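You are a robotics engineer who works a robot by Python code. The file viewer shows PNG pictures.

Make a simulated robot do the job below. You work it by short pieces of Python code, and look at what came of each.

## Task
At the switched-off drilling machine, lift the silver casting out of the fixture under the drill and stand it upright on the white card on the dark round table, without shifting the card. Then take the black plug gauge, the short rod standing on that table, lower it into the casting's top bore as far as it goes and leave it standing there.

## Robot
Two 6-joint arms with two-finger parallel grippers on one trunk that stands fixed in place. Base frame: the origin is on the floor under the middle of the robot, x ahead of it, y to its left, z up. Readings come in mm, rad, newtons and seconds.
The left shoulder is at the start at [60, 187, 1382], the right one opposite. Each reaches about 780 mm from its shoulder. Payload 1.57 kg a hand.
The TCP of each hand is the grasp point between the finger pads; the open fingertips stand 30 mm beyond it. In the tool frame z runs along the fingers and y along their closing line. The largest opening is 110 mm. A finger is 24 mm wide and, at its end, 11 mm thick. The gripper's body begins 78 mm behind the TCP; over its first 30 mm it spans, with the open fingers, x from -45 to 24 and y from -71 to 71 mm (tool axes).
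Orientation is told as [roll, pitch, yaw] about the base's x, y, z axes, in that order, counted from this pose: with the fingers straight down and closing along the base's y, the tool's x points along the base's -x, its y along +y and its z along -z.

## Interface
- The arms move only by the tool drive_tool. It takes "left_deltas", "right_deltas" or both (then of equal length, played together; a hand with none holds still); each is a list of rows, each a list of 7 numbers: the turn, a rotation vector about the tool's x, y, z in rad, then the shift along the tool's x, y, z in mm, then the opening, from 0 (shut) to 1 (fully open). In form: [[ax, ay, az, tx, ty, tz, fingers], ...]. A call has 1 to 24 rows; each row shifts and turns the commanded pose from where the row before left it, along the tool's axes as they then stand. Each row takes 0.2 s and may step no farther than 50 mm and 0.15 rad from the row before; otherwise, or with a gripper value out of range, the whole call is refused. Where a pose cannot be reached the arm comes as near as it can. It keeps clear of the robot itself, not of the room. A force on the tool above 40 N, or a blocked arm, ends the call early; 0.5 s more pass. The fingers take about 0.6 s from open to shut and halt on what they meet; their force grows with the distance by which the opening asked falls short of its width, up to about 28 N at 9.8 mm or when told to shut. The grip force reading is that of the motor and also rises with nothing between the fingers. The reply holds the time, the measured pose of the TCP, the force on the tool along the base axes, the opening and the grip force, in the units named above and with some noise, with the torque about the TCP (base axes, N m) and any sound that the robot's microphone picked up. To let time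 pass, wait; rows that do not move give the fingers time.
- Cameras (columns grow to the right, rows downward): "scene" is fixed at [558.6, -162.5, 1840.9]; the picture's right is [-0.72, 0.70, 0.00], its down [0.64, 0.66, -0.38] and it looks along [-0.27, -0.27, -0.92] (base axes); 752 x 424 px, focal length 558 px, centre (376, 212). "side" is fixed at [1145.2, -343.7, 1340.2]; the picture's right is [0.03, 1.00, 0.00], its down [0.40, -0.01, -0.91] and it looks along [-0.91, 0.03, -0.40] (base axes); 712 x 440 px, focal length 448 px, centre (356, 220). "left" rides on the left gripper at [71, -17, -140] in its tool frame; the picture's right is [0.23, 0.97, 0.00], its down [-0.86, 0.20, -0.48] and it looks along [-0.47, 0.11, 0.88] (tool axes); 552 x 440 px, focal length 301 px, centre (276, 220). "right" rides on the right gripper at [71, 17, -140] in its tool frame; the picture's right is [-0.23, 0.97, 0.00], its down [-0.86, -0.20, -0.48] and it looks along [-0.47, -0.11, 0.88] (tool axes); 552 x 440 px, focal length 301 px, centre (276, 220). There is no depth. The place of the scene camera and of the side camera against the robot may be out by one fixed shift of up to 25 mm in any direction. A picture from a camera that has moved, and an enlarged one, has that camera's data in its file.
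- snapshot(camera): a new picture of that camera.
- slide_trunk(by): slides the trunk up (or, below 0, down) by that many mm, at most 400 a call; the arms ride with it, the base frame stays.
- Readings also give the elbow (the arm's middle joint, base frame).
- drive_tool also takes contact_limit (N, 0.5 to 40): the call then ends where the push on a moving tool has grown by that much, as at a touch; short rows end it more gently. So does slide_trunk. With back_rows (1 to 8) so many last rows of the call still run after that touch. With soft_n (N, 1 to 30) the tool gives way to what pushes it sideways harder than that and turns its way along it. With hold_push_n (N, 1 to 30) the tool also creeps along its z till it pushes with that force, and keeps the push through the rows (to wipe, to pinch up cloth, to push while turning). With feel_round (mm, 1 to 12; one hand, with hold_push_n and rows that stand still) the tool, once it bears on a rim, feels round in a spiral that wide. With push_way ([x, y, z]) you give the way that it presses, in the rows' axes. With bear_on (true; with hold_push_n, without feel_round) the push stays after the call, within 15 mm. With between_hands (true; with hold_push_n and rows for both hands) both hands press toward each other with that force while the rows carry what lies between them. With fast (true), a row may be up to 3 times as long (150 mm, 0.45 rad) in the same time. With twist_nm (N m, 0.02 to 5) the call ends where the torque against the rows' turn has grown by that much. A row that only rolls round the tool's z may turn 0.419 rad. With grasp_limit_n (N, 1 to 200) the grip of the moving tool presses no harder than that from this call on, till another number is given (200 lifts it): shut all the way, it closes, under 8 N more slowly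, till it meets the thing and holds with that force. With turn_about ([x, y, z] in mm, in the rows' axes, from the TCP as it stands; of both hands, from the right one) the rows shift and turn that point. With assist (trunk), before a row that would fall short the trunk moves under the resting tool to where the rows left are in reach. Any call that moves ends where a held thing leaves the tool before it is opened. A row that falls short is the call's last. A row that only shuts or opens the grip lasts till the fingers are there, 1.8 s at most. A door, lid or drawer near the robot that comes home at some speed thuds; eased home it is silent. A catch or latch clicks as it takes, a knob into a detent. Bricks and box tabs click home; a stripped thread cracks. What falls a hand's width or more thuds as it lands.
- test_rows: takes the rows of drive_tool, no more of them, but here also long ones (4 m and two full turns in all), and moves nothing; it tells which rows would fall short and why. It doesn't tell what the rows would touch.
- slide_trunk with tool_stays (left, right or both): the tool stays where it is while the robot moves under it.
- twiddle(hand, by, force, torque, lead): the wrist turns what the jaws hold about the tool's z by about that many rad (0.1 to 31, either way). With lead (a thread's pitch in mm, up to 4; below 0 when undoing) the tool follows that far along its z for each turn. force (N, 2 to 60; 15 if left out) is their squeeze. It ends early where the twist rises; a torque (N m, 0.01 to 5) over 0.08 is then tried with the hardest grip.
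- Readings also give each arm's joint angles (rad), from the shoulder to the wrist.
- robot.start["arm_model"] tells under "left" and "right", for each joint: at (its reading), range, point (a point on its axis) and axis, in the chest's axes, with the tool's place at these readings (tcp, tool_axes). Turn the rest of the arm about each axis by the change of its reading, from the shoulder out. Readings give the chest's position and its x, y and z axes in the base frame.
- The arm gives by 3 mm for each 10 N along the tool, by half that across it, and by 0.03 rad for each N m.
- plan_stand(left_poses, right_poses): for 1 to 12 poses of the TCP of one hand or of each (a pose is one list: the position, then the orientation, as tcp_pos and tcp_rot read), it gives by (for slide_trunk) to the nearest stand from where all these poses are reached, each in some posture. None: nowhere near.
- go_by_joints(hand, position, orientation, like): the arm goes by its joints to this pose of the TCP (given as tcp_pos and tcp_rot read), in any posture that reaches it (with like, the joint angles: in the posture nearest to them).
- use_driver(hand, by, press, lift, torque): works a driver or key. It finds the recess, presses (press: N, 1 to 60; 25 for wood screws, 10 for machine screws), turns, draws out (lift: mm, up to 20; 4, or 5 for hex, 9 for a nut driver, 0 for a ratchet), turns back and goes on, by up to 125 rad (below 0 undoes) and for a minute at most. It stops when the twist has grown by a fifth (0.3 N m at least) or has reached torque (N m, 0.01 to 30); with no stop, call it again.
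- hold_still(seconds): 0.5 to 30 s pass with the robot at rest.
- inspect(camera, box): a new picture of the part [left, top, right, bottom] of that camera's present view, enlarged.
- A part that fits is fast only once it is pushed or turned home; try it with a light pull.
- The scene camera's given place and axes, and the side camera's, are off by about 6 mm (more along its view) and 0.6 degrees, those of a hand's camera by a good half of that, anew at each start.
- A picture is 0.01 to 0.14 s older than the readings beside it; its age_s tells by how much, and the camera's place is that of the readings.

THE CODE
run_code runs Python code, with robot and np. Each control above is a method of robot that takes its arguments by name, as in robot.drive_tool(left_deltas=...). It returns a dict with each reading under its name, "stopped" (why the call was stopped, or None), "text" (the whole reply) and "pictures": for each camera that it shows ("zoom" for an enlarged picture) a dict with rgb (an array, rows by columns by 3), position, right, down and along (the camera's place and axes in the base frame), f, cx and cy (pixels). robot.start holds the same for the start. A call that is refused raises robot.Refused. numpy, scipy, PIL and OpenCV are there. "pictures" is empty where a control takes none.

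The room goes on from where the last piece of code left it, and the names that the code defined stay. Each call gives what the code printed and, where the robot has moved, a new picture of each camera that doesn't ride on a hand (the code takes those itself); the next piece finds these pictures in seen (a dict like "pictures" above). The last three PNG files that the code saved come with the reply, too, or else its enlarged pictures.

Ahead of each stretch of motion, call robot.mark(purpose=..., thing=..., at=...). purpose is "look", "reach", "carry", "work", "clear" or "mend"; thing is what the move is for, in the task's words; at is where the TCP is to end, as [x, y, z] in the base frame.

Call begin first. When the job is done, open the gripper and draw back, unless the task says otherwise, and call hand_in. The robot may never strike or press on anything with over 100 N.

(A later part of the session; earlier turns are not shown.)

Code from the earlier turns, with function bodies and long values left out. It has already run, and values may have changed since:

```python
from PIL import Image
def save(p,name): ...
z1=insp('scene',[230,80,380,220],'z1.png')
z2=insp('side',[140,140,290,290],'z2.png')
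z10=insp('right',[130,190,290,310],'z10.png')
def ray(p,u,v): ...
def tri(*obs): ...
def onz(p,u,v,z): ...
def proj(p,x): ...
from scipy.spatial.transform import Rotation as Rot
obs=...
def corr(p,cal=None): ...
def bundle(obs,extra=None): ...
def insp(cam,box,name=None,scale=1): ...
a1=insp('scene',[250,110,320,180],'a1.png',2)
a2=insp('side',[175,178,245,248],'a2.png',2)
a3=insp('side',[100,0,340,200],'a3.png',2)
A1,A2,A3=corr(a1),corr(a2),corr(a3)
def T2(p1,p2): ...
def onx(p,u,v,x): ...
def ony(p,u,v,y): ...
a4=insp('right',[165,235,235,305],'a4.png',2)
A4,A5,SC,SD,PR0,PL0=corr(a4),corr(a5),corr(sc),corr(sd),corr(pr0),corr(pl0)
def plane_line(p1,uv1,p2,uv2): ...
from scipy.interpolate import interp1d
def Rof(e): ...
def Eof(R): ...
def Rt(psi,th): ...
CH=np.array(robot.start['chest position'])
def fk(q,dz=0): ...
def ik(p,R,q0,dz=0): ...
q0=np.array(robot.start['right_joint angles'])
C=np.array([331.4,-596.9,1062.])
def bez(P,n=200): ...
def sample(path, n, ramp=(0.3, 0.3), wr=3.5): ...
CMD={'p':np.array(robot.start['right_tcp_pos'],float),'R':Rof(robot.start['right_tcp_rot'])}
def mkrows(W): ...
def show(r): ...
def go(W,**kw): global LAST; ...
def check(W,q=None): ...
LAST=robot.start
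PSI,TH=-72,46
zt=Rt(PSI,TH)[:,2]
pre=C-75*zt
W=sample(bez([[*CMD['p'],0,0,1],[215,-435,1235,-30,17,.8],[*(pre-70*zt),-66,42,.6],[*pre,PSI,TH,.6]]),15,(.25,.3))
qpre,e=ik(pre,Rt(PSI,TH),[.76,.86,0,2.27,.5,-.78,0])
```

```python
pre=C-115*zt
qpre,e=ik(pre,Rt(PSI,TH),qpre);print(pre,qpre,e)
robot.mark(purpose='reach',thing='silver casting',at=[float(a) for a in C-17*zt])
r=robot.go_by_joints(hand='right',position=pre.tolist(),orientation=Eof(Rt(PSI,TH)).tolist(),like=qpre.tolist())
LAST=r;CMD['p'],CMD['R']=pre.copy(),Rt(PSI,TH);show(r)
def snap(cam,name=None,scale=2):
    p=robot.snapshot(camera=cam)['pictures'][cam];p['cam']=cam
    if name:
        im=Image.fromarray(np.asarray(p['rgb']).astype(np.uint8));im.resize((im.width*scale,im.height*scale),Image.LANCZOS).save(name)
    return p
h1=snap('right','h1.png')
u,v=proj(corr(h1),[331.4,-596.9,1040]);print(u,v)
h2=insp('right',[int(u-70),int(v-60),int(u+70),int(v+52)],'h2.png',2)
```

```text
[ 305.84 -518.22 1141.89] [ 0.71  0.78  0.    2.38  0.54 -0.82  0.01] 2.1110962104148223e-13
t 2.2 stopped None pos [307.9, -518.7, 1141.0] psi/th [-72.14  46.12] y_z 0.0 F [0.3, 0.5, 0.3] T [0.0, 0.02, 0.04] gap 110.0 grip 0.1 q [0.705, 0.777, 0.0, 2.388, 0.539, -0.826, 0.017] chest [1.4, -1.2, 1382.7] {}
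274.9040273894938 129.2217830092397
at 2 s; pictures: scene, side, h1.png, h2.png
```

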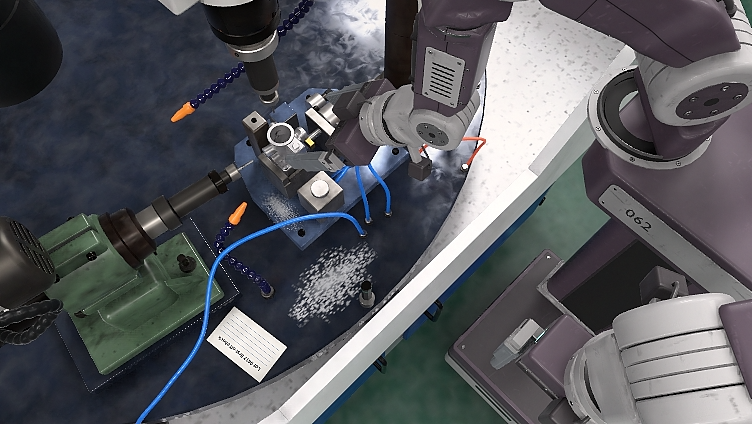

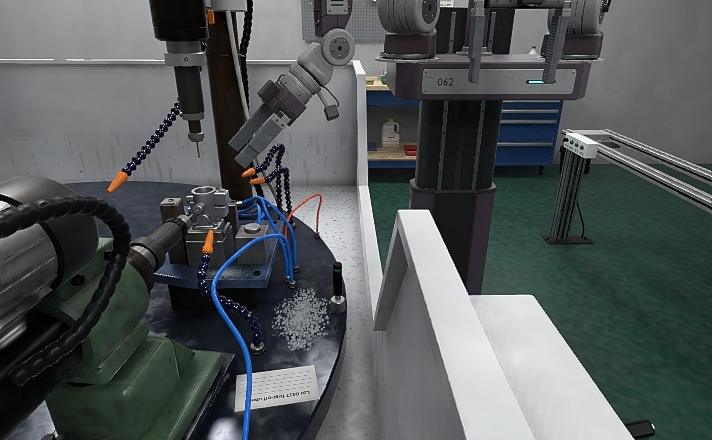

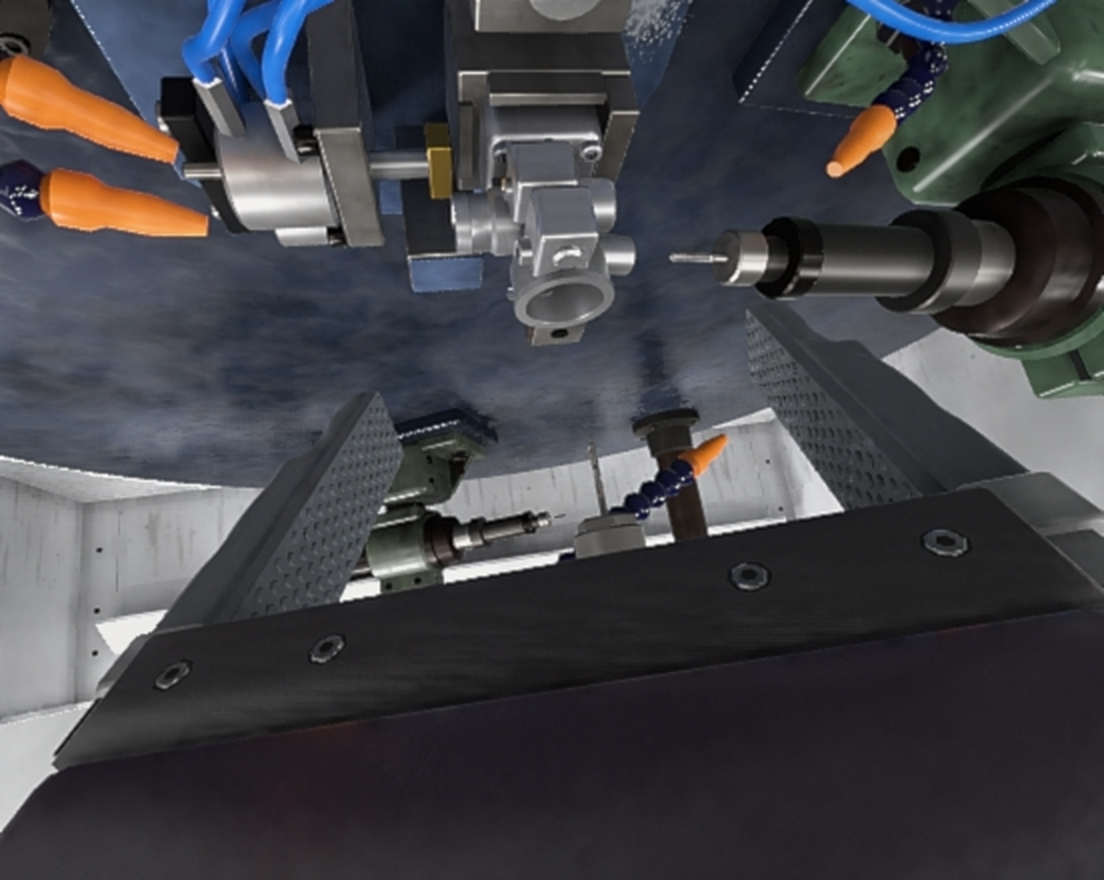

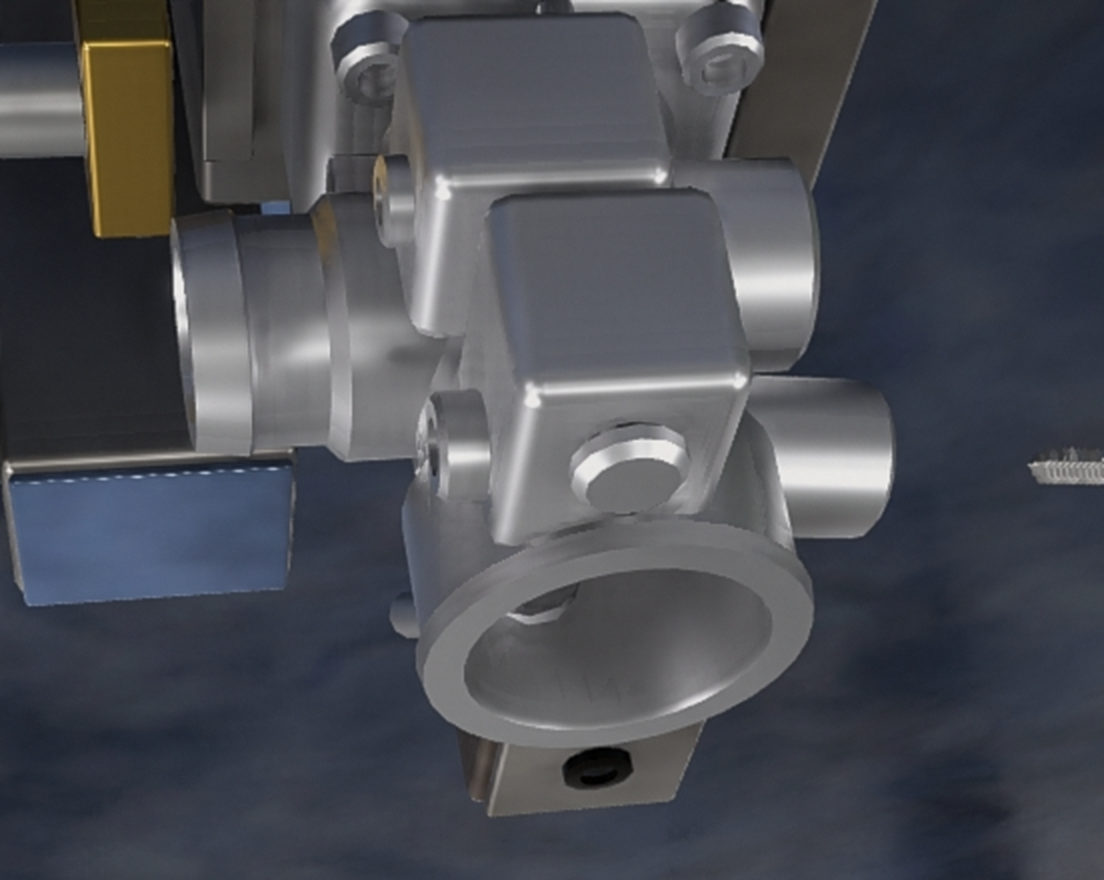

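```python
print(h1['position'],h2['position'])
obs2={k:list(v) for k,v in obs.items() if k!='box c1'}
obs2['bore top']=[(a1,699/2,293/2),(a2,634/2,153/2),(z10,225,375),(h2,618/2,651/2)]
obs2['plug top']=[(a1,884/2,430/2),(a2,861/2,146/2),(a4,765/2,664/2),(h2,633/2,485/2)]
obs2['post screw']+=[(h2,598/2,772/2)]
obs2['screw flange']+=[(h2,724/2,64/2)]
obs2['drill tip']+=[(h1,592/2,443/2)]
obs2['post c1']=[(a1,241/2,124/2),(a2,91/2,320/2),(h2,675/2,799/2)]
obs2['post c2']=[(a1,391/2,10/2),(a2,155/2,254/2),(h2,489/2,816/2)]
obs2['h tip']=[(a1,368/2,610/2),(a2,492/2,465/2),(h2,1028/2,467/2)]
obs2['noz3']=[(z1,193,374),(z2,344,267),(h1,834/2,170/2)]
CAL,PT=bundle(obs2)
from PIL import ImageDraw
def overlay(p,polys,name,scale=2):
    im=Image.fromarray(np.asarray(p['rgb']).astype(np.uint8));im=im.resize((im.width*scale,im.height*scale),Image.LANCZOS);d=ImageDraw.Draw(im);q=corr(p)
    for pl in polys: d.line([tuple(a) for a in proj(q,pl)*scale],fill=(255,0,0),width=1)
    im.save(name)
def fingers(r):
    p=np.array(r['right_tcp_pos']);R=Rof(r['right_tcp_rot']);g=r['right_finger_gap']/2;o=[]
    for s in(1,-1):
        for t in (0,11): o.append(np.array([p+R@[x,s*(g+t),z] for x,z in[(-12,-20),(-12,30),(12,30),(12,-20)]]))
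    return o
r=robot.snapshot(camera='right');print(r['text'])
s1=insp('side',[215,90,345,175]);overlay(s1,fingers(LAST),'s1.png')
s2=insp('scene',[280,90,400,180]);overlay(s2,fingers(LAST),'s2.png')
overlay(h1,fingers(LAST),'s3.png')
```

```text
[ 274.8 -371.5 1187.5] [ 274.8 -371.5 1187.5]
bore top [ 333.38 -601.19 1060.53] +- [0.88 1.67 2.4 ] [[-0.0, 0.0], [-0.7, 0.5], [2.0, -2.6], [0.5, 1.6]]
plug top [ 329.23 -568.03 1060.39] +- [0.87 1.54 2.41] [[0.1, -0.4], [-0.2, -0.6], [-0.3, 0.5], [0.1, -1.0]]
button [ 332.85 -515.93  983.34] +- [1.04 1.49 2.8 ] [[0.6, 0.5], [0.0, -0.0], [-0.6, 0.3]]
gauge top [ 384.94 -348.03  927.41] +- [1.19 1.41 3.06] [[0.3, 0.3], [-0.0, 0.3], [0.1, 0.1], [-0.5, -0.2]]
card a [ 569.94 -512.14  824.67] +- [1.71 1.79 3.55] [[-0.5, -1.4], [0.2, -0.0], [0.6, 0.5]]
card b [ 548.39 -386.71  824.38] +- [1.71 1.61 3.5 ] [[0.4, -0.0], [-0.3, -0.0], [0.1, 0.2]]
card c [ 623.41 -373.93  824.52] +- [1.98 1.68 3.5 ] [[-0.7, 0.1], [0.3, -0.1], [0.0, -0.5]]
card d [ 644.91 -498.98  824.69] +- [1.97 1.84 3.55] [[0.2, -0.3], [0.1, 0.1], [-0.1, 0.2]]
drill tip [ 333.86 -601.1  1124.12] +- [1.03 1.74 2.26] [[-0.2, -0.3], [0.7, 0.3], [0.2, -0.2]]
post screw [ 343.23 -661.82 1045.13] +- [0.91 1.93 2.49] [[0.3, 0.9], [-0.2, 0.5], [-0.3, 0.9]]
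screw flange [ 352.8  -581.4   999.12] +- [0.91 1.61 2.72] [[-0.0, -0.7], [0.7, 0.7], [0.2, 0.3]]
plate screw [ 161.16 -500.68  919.31] +- [1.33 1.48 3.36] [[0.3, 0.7], [-0.6, -0.4], [-0.1, -0.1]]
red fit [  51.1  -406.67  837.26] +- [1.95 1.41 4.09] [[-1.2, 1.0], [-0.1, -0.7], [0.1, -0.9]]
blue fit1 [ 232.68 -445.43  834.51] +- [1.38 1.49 3.75] [[0.5, -1.2], [1.0, 0.8], [-0.5, 1.1]]
blue fit3 [ 299.13 -447.89  834.59] +- [1.31 1.52 3.67] [[1.5, -0.5], [0.0, 0.7], [-0.6, 1.7]]
box c2 [ 303.41 -489.12  974.19] +- [1.09 1.46 2.91] [[0.5, 1.4], [-0.1, -0.7], [-1.4, 0.0]]
post c1 [ 357.03 -676.05 1043.28] +- [0.92 1.97 2.49] [[-1.3, 0.7], [0.8, -0.1], [-1.2, 0.4]]
post c2 [ 329.87 -676.24 1043.23] +- [0.9  1.98 2.52] [[-1.0, -0.4], [1.0, 0.3], [-0.4, 0.1]]
h tip [ 390.67 -609.17 1034.4 ] +- [0.98 1.7  2.49] [[0.9, -0.2], [-2.0, -1.7], [0.7, -1.9]]
noz3 [ 449.56 -561.01 1029.1 ] +- [1.33 1.67 2.58] [[0.5, 0.0], [-0.4, 0.2], [0.4, 0.3]]
scene [-5.31  5.66  9.47] [0.41, 0.26, 0.06]
side [-1.41  5.5  13.07] [0.15, 0.31, -0.34]
left [-0.05  0.93  0.52] [-0.12, 0.25, -0.21]
right [-2.13  0.19 -0.44] [-0.08, -0.35, 0.04]
cost 20.134666596544026
taken
at 2 s; pictures: s1.png, s2.png, s3.png
```

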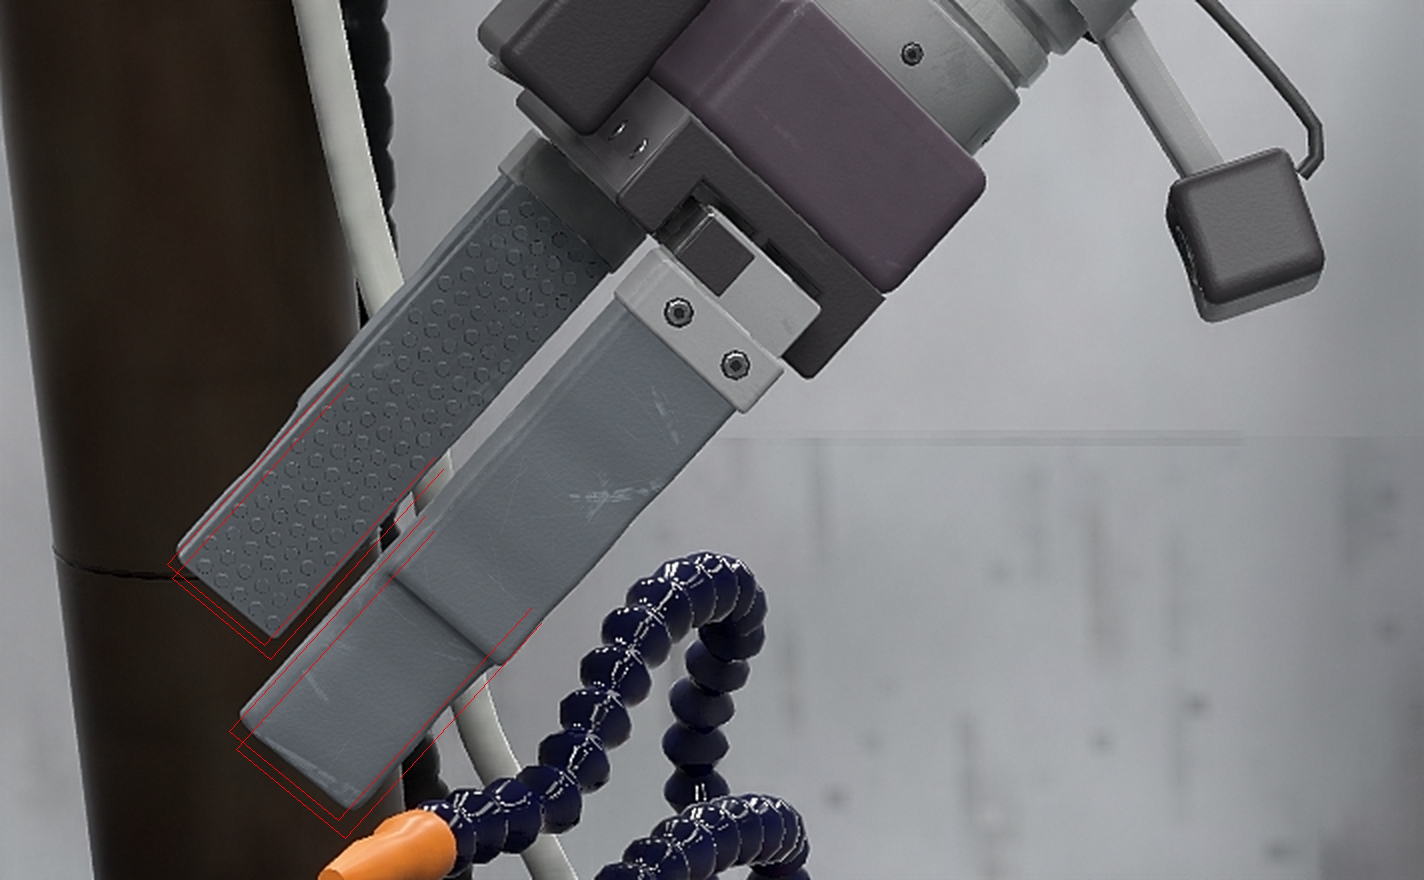

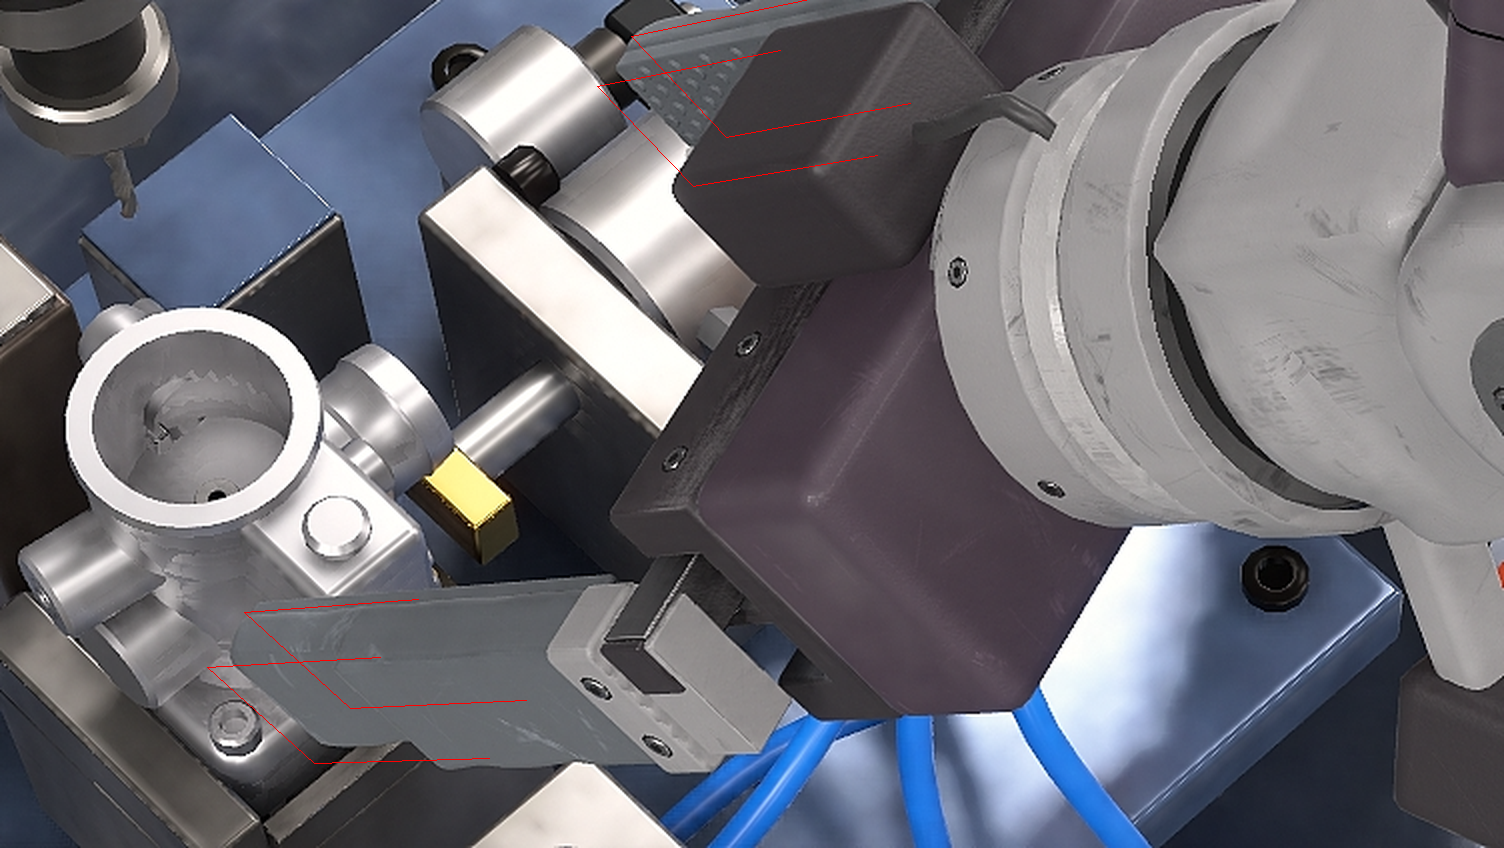

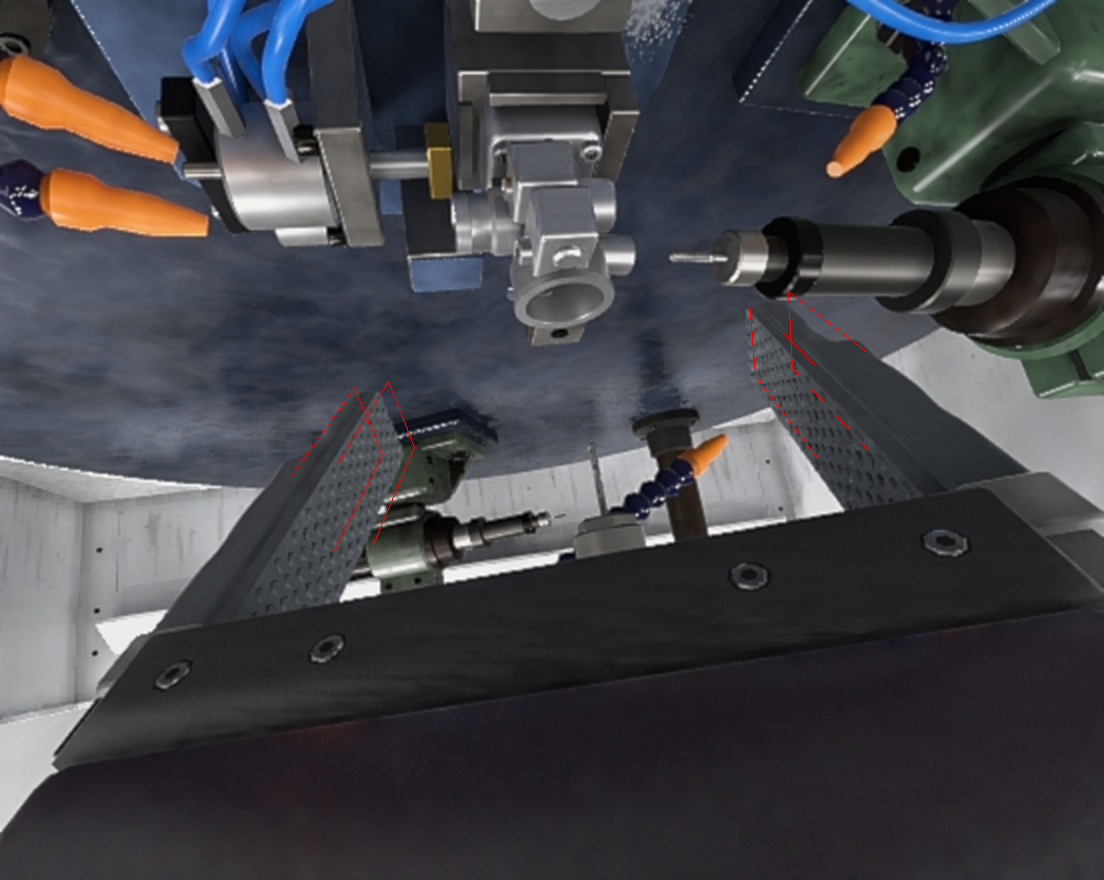

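```python
def TP(r,x): return np.array(r['right_tcp_pos'])+Rof(r['right_tcp_rot'])@np.array(x,float)
r1=LAST
KN=[(s1,TP(r1,[0,66,30]),(293/2,771/2),3),(s1,TP(r1,[0,-55,30]),(225/2,603/2),3),
    (s2,TP(r1,[0,66,30]),(268/2,708/2),4),(s2,TP(r1,[-12,55,30]),(256/2,603/2),4),(s2,TP(r1,[-12,-55,30]),(612/2,75/2),4),
    (a3,TP(robot.start,[-12,-60.5,30]),(930/2,401/2),1.2),(a3,TP(robot.start,[-12,60.5,30]),(1180/2,401/2),1.2),
    (h1,TP(r1,[12,-55,30]),(380/2,388/2),1.5),(h1,TP(r1,[12,55,30]),(745/2,305/2),1.5)]
def extra(cal,X):
    o=[]
    for p,P,uv,s in KN: o+=list((proj(corr(p,cal),P)-uv)/s)
    return o
CAL,PT=bundle(obs2,extra);print(np.round(extra(CAL,PT),1))
A1,A2,H2=corr(a1),corr(a2),corr(h2)
print('upper boss',*T2((505,522),(553,403)),'nest',*T2((1133,615),(985,603)),'rail',*T2((785,812),(865,652)))
cy=PT['bore top'][1]
print('big boss top',ony(H2,380/2,460/2,cy-7),ony(H2,220/2,452/2,cy-6),'pin',onz(H2,392/2,615/2,PT['bore top'][2]-14))
```

```text
bore top [ 334.39 -602.61 1057.83] +- [0.45 0.64 0.68] [[-0.2, 0.1], [-0.8, 0.2], [2.3, -2.5], [0.2, 1.4]]
plug top [ 330.28 -569.26 1057.59] +- [0.45 0.56 0.66] [[-0.0, 0.1], [-0.1, -0.6], [-0.4, 1.2], [-0.7, -1.1]]
button [ 333.57 -517.1   980.03] +- [0.75 0.66 0.96] [[0.6, 0.5], [0.2, 0.0], [-0.8, 0.4]]
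gauge top [ 385.65 -348.45  923.7 ] +- [0.85 0.77 1.13] [[0.7, -0.1], [0.3, 0.6], [-0.3, 0.6], [-0.3, -0.0]]
card a [ 571.43 -513.2   820.71] +- [1.27 1.01 1.58] [[-0.5, -1.4], [0.3, 0.0], [0.6, 0.5]]
card b [ 549.81 -387.21  820.48] +- [1.27 1.02 1.55] [[0.4, 0.1], [-0.2, 0.0], [-0.0, 0.2]]
card c [ 625.13 -374.29  820.76] +- [1.41 1.11 1.62] [[-0.8, 0.3], [0.3, -0.1], [0.0, -0.6]]
card d [ 646.71 -499.89  820.84] +- [1.41 1.09 1.64] [[0.1, -0.3], [0.1, 0.1], [-0.1, 0.2]]
drill tip [ 335.   -602.38 1121.8 ] +- [0.65 0.83 0.93] [[-0.2, -0.2], [0.6, 0.0], [0.0, -0.4]]
post screw [ 344.09 -663.61 1042.36] +- [0.51 0.83 0.77] [[0.5, 0.5], [-0.4, 0.1], [-0.1, 0.4]]
screw flange [ 353.81 -582.73  996.02] +- [0.53 0.69 0.87] [[-0.1, -0.3], [0.9, 0.8], [0.0, 0.5]]
plate screw [ 160.63 -502.09  915.19] +- [0.87 0.78 1.45] [[0.5, 0.8], [-0.3, -0.3], [-0.5, 0.1]]
red fit [  49.77 -407.77  832.51] +- [1.25 0.92 2.01] [[-1.2, 1.2], [0.4, -0.9], [-0.4, -0.8]]
blue fit1 [ 232.52 -446.68  830.08] +- [1.07 0.9  1.69] [[0.3, -1.2], [1.1, 0.8], [-0.4, 1.0]]
blue fit3 [ 299.37 -449.09  830.31] +- [1.07 0.9  1.63] [[1.4, -0.6], [0.0, 0.7], [-0.4, 1.5]]
box c2 [ 303.92 -490.2   970.72] +- [0.82 0.72 1.13] [[0.6, 1.5], [0.1, -0.6], [-1.7, 0.2]]
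post c1 [ 357.94 -677.88 1040.5 ] +- [0.53 0.85 0.77] [[-1.1, 0.3], [0.6, -0.4], [-0.7, -0.2]]
post c2 [ 330.62 -678.14 1040.42] +- [0.5  0.85 0.77] [[-0.8, -0.8], [0.8, -0.1], [0.1, -0.7]]
h tip [ 391.87 -610.55 1031.61] +- [0.56 0.7  0.75] [[0.8, -0.1], [-2.0, -1.8], [0.7, -1.9]]
noz3 [ 451.02 -562.06 1026.34] +- [0.93 0.89 1.1 ] [[0.5, 0.1], [-0.4, 0.2], [0.4, 0.3]]
scene [-1.93  6.79  9.42] [0.52, 0.3, 0.03]
side [ 1.67  6.69 12.32] [0.06, 0.2, -0.32]
left [0.38 1.07 1.27] [-0.14, 0.28, -0.17]
right [-0.32 -2.02 -0.53] [-0.19, -0.64, -0.07]
cost 28.68848959024415
[ 0.6  1.1  0.4  0.3  0.2 -0.1 -0.4  0.1 -0.9  0.7 -0.5  0.4 -0.9  0.3  1.9 -0.3  0.6  0.8]
upper boss [ 369.87 -607.92 1031.66] [0.26 0.26] nest [ 298.4  -567.41  966.23] [0.29 0.29] rail [ 361.16 -569.13  986.59] [0.02 0.02]
big boss top [ 312.26 -609.61 1026.52] [ 293.83 -608.61 1024.91] pin [ 311.62 -614.9  1043.83]
at 2 s; pictures: none, as the robot has not moved
```

```python
A4=corr(a4)
for z in (1050,1045,1040,1035,1030,1025):
    P=onz(H2,392/2,615/2,z);print(P,2*proj(A1,P),2*proj(A4,P),2*proj(A2,P))
print('-y boss',onx(A2,430/2,268/2,330),onx(A2,450/2,222/2,330),T2((580,190),(425,265)))
C=PT['bore top']+[0,0,-3.5]
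gp=C-15*zt
fake={'right_tcp_pos':gp,'right_tcp_rot':Eof(Rt(PSI,TH)),'right_finger_gap':43.6}
overlay(a1,fingers(fake),'o1.png');overlay(a2,fingers(fake),'o2.png');overlay(a4,fingers(fake),'o3.png')
```

```text
[ 310.01 -604.27 1050.  ] [834.85 208.52] [426.92 540.44] [672.28 147.15]
[ 311.31 -612.88 1045.  ] [791.72 194.88] [372.23 534.  ] [618.44 180.33]
[ 312.62 -621.5  1040.  ] [749.21 181.42] [319.01 527.74] [564.67 213.47]
[ 313.92 -630.12 1035.  ] [707.29 168.16] [267.23 521.65] [510.98 246.56]
[ 315.23 -638.73 1030.  ] [665.95 155.08] [216.82 515.71] [457.36 279.62]
[ 316.53 -647.35 1025.  ] [625.18 142.18] [167.73 509.94] [403.8  312.63]
-y boss [ 330.   -637.25 1037.62] [ 330.   -633.14 1045.15] (array([ 329.96, -637.98, 1038.12]), array([0.03, 0.03]))
at 2 s; pictures: o1.png, o2.png, o3.png
```

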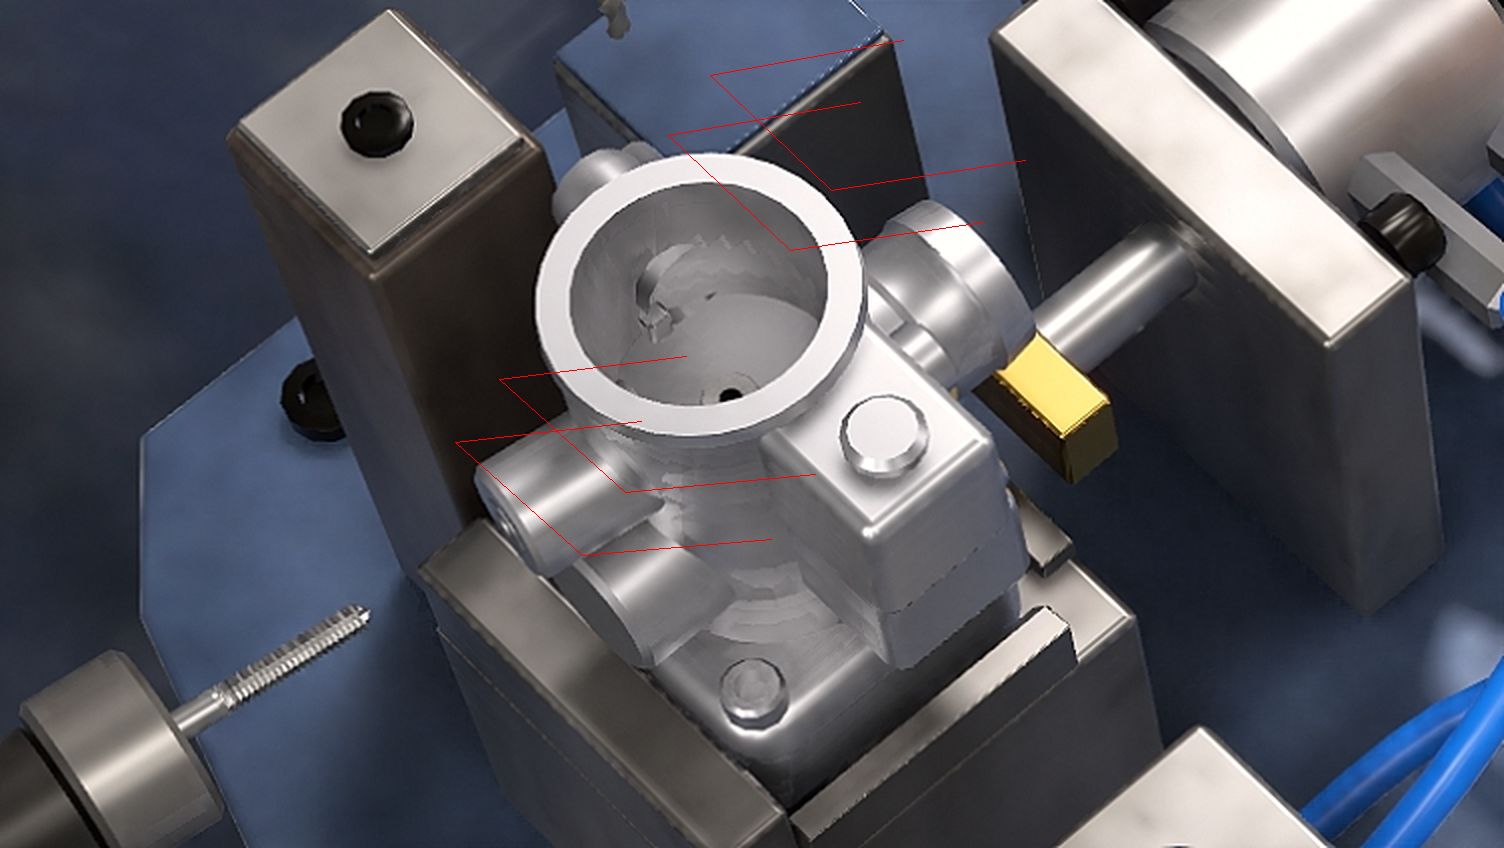

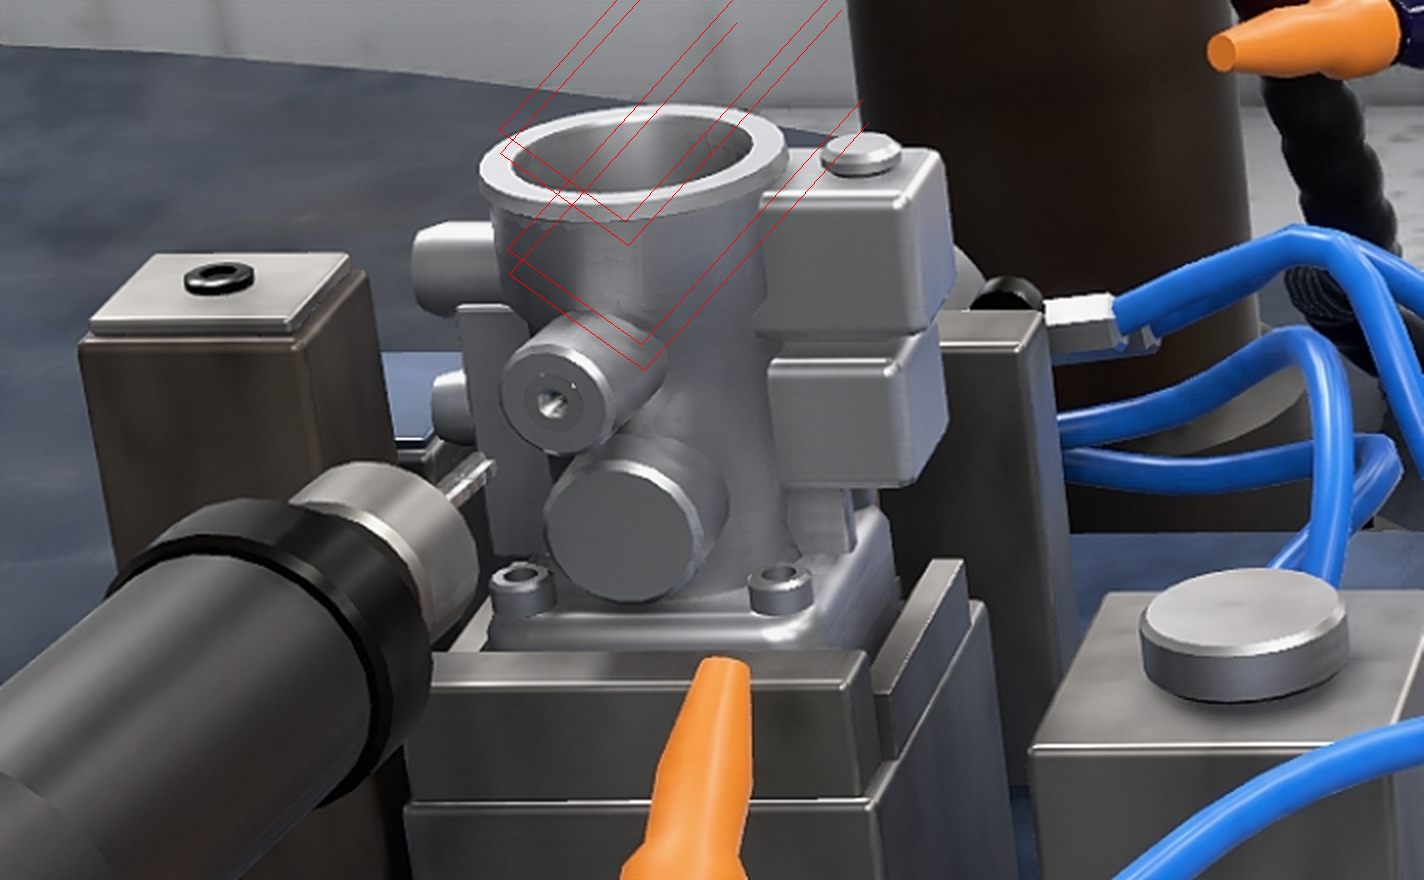

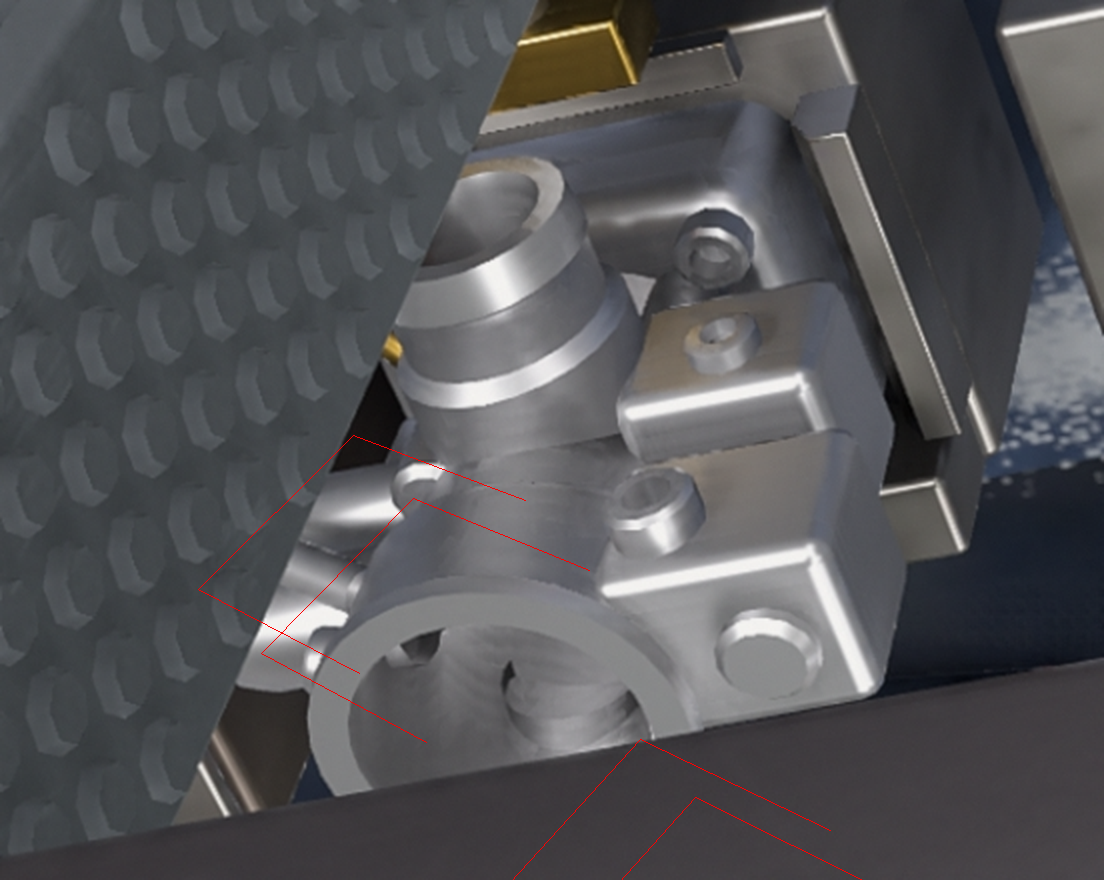

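```python
C=PT['bore top']+[0,0,-2.5];gp=C-17*zt
robot.mark(purpose='reach',thing='silver casting',at=gp.tolist())
CMD['p']=np.array(LAST['right_tcp_pos'],float)
W=sample(bez([[*CMD['p'],PSI,TH,1],[*(gp-60*zt),PSI,TH,.56],[*(gp-14*zt),PSI,TH,.56]]),7,(.3,.4))
r=go(W)
if not r['stopped']:
    err=np.array(r['right_tcp_pos'])-CMD['p'];print('err',err);CMD['p']+=err
    r=go(sample(bez([[*CMD['p'],PSI,TH,.56],[*gp,PSI,TH,.56]]),3,(.05,.3)),contact_limit=6)
print(gp)
h3=snap('right','h3.png')
s3=insp('side',[165,130,285,250],'s3.png',2)
s4=insp('scene',[240,90,350,180],'s4.png',2)
```

```text
t 4.7 stopped None pos [325.5, -580.7, 1076.4] psi/th [-72.5   45.84] y_z -0.0042 F [-0.1, 1.0, 0.0] T [0.01, 0.0, 0.03] gap 63.3 grip 0.1 q [0.819, 1.038, 0.0, 2.053, 0.466, -0.757, -0.035] chest [1.5, -1.7, 1382.7] {}
err [-2.    0.71 -0.46]
t 5.7 stopped None pos [330.4, -590.5, 1068.3] psi/th [-72.56  45.84] y_z -0.0042 F [0.5, 0.5, -0.8] T [0.01, 0.0, 0.0] gap 63.3 grip 0.0 q [0.829, 1.079, 0.0, 1.984, 0.469, -0.73, -0.054] chest [1.7, -2.1, 1382.9] {}
[ 330.61 -590.98 1067.14]
at 6 s; pictures: scene, side, h3.png, s3.png, s4.png
```

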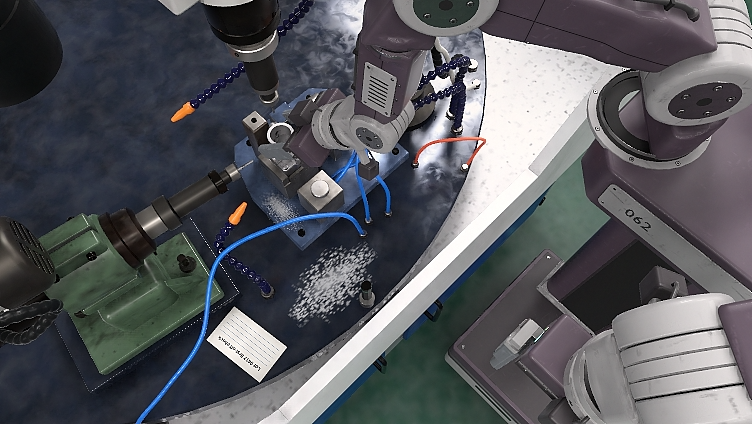

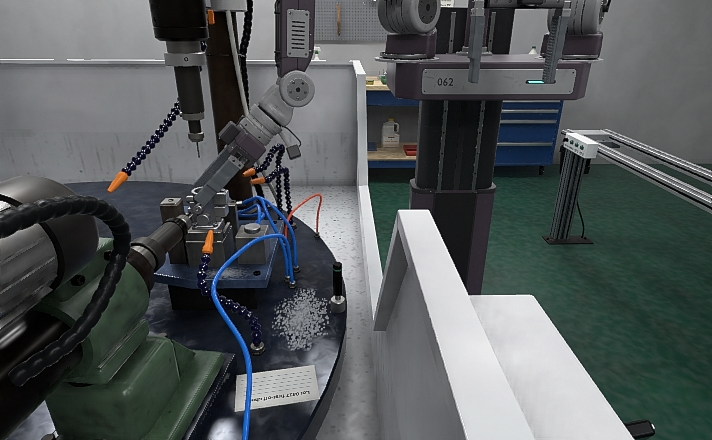

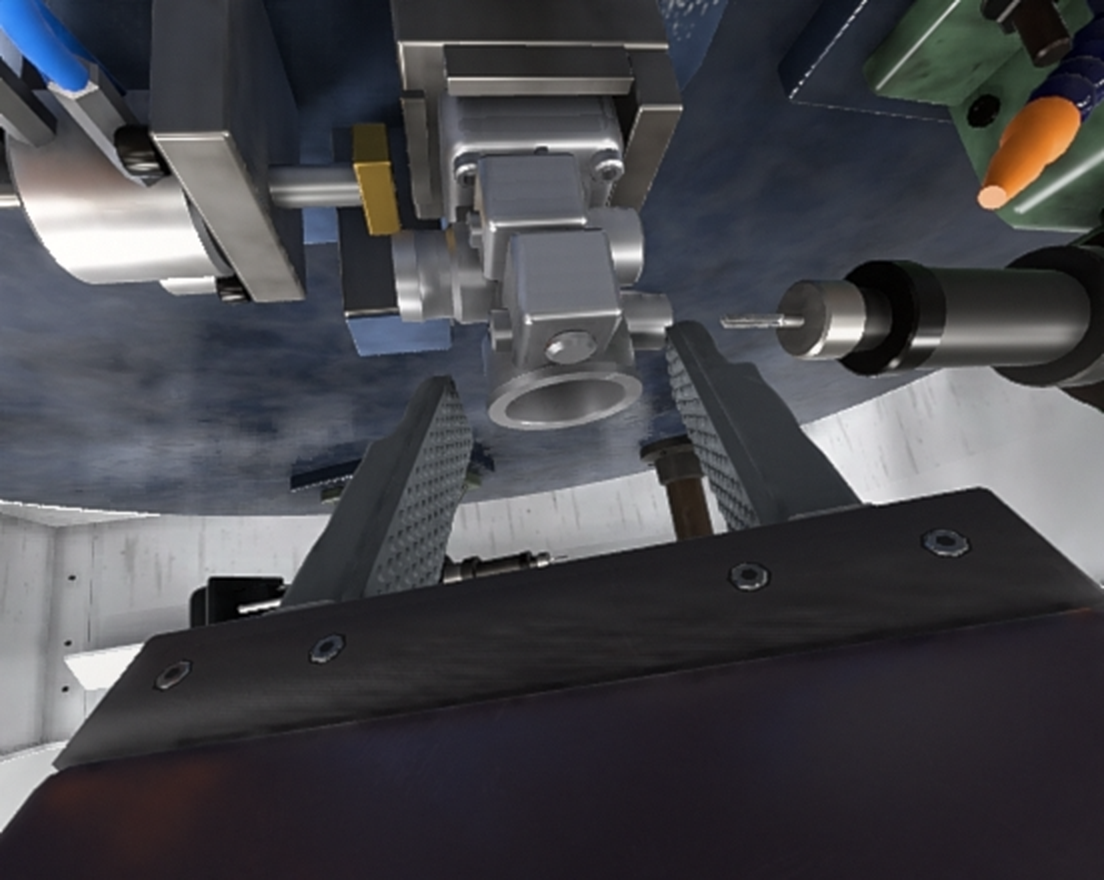

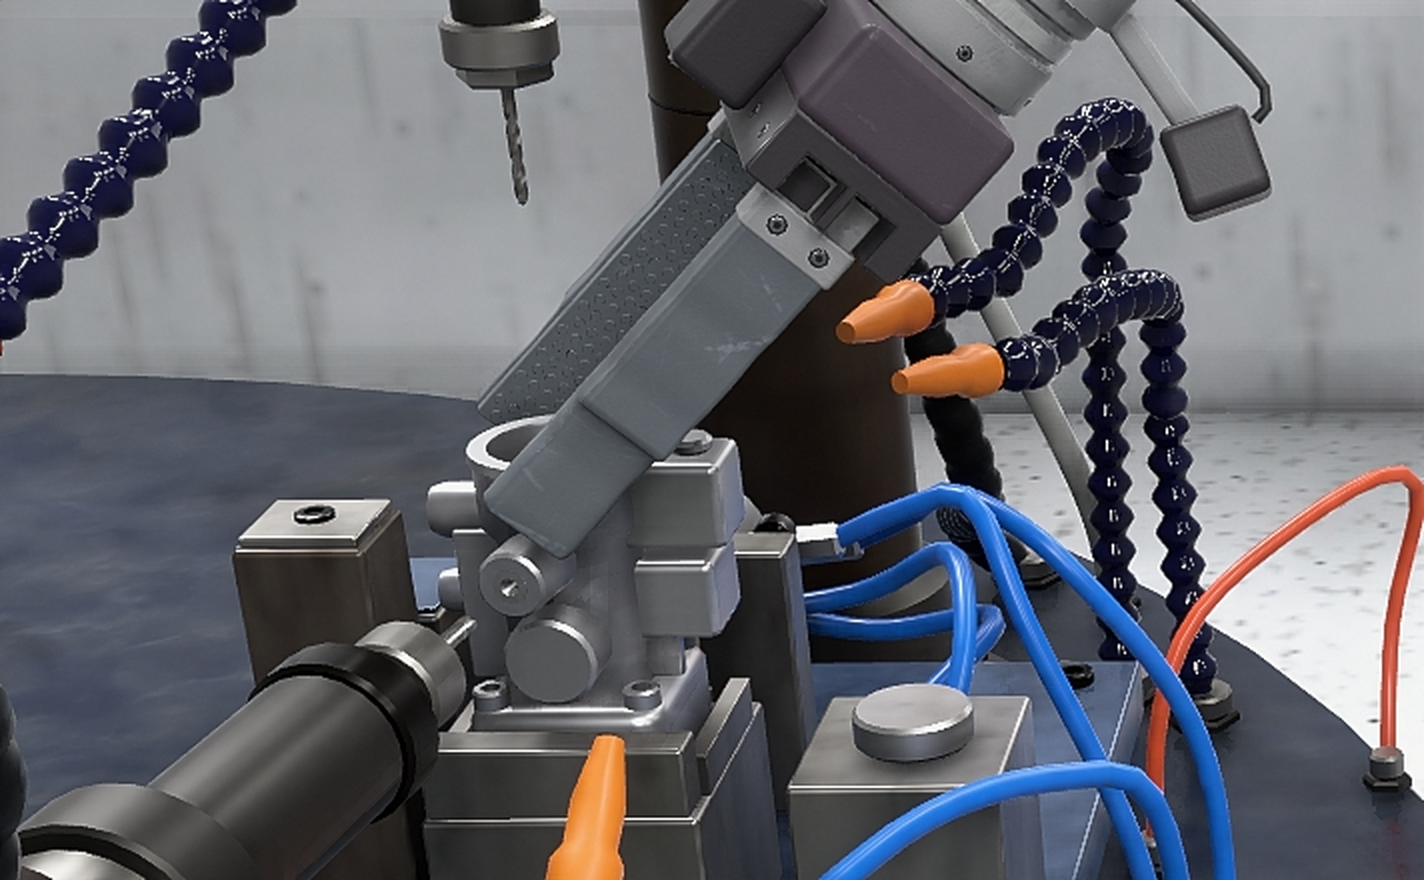

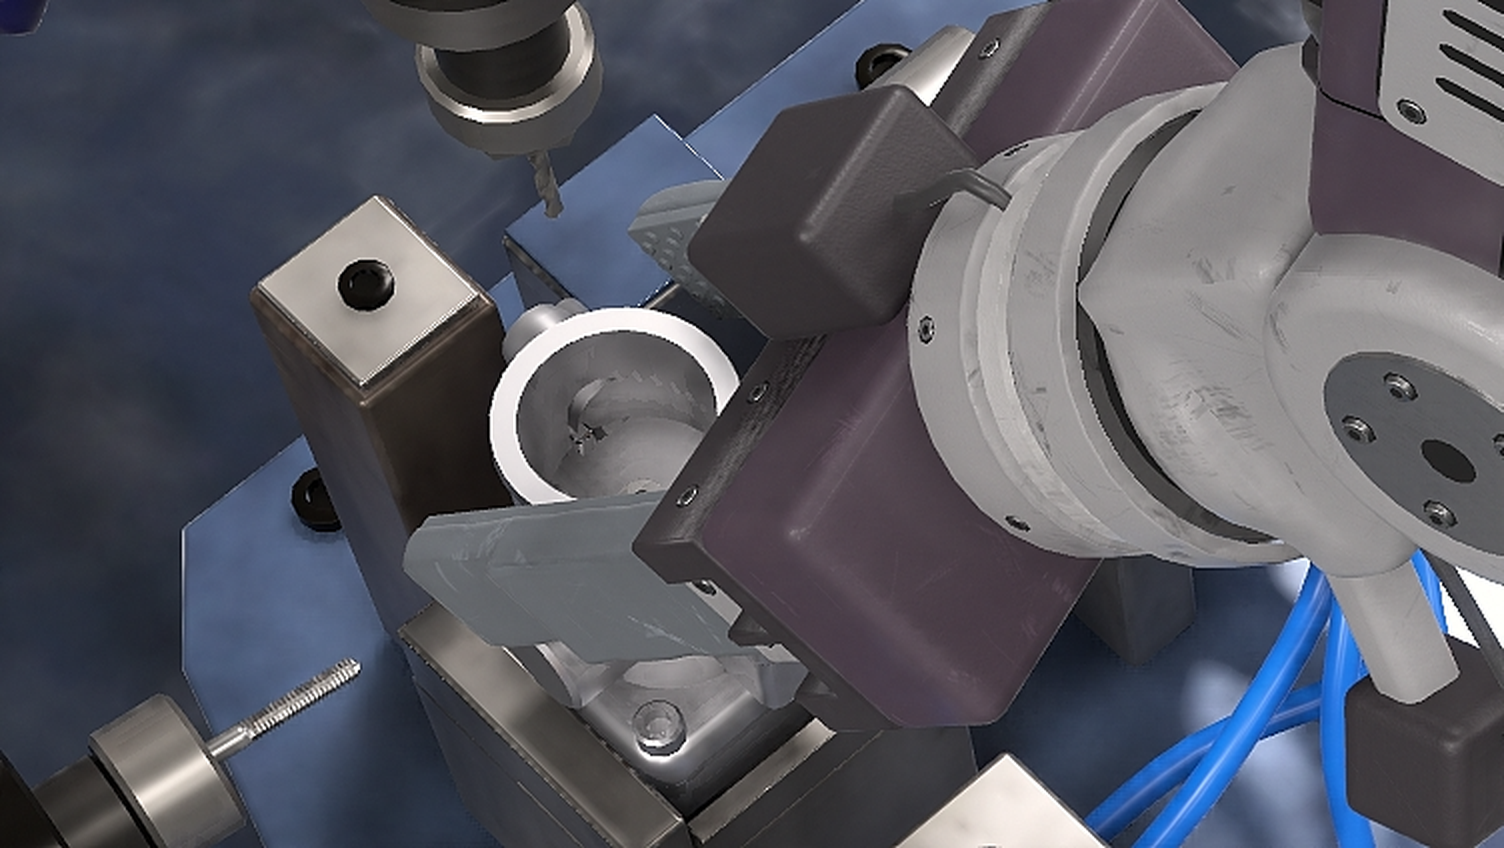

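```python
r=go([[*gp,PSI,TH,0]])
rg=r
h4=snap('right','h4.png')
s5=insp('side',[165,130,285,250],'s5.png',2)
```

```text
t 6.7 stopped None pos [329.9, -590.1, 1068.0] psi/th [-71.87  45.95] y_z -0.0007 F [0.6, 0.0, 0.5] T [-0.01, -0.05, 0.04] gap 40.4 grip 27.9 q [0.831, 1.08, 0.0, 1.991, 0.454, -0.742, -0.044] chest [1.8, -2.1, 1382.9] {}
at 7 s; pictures: scene, side, h4.png, s5.png
```

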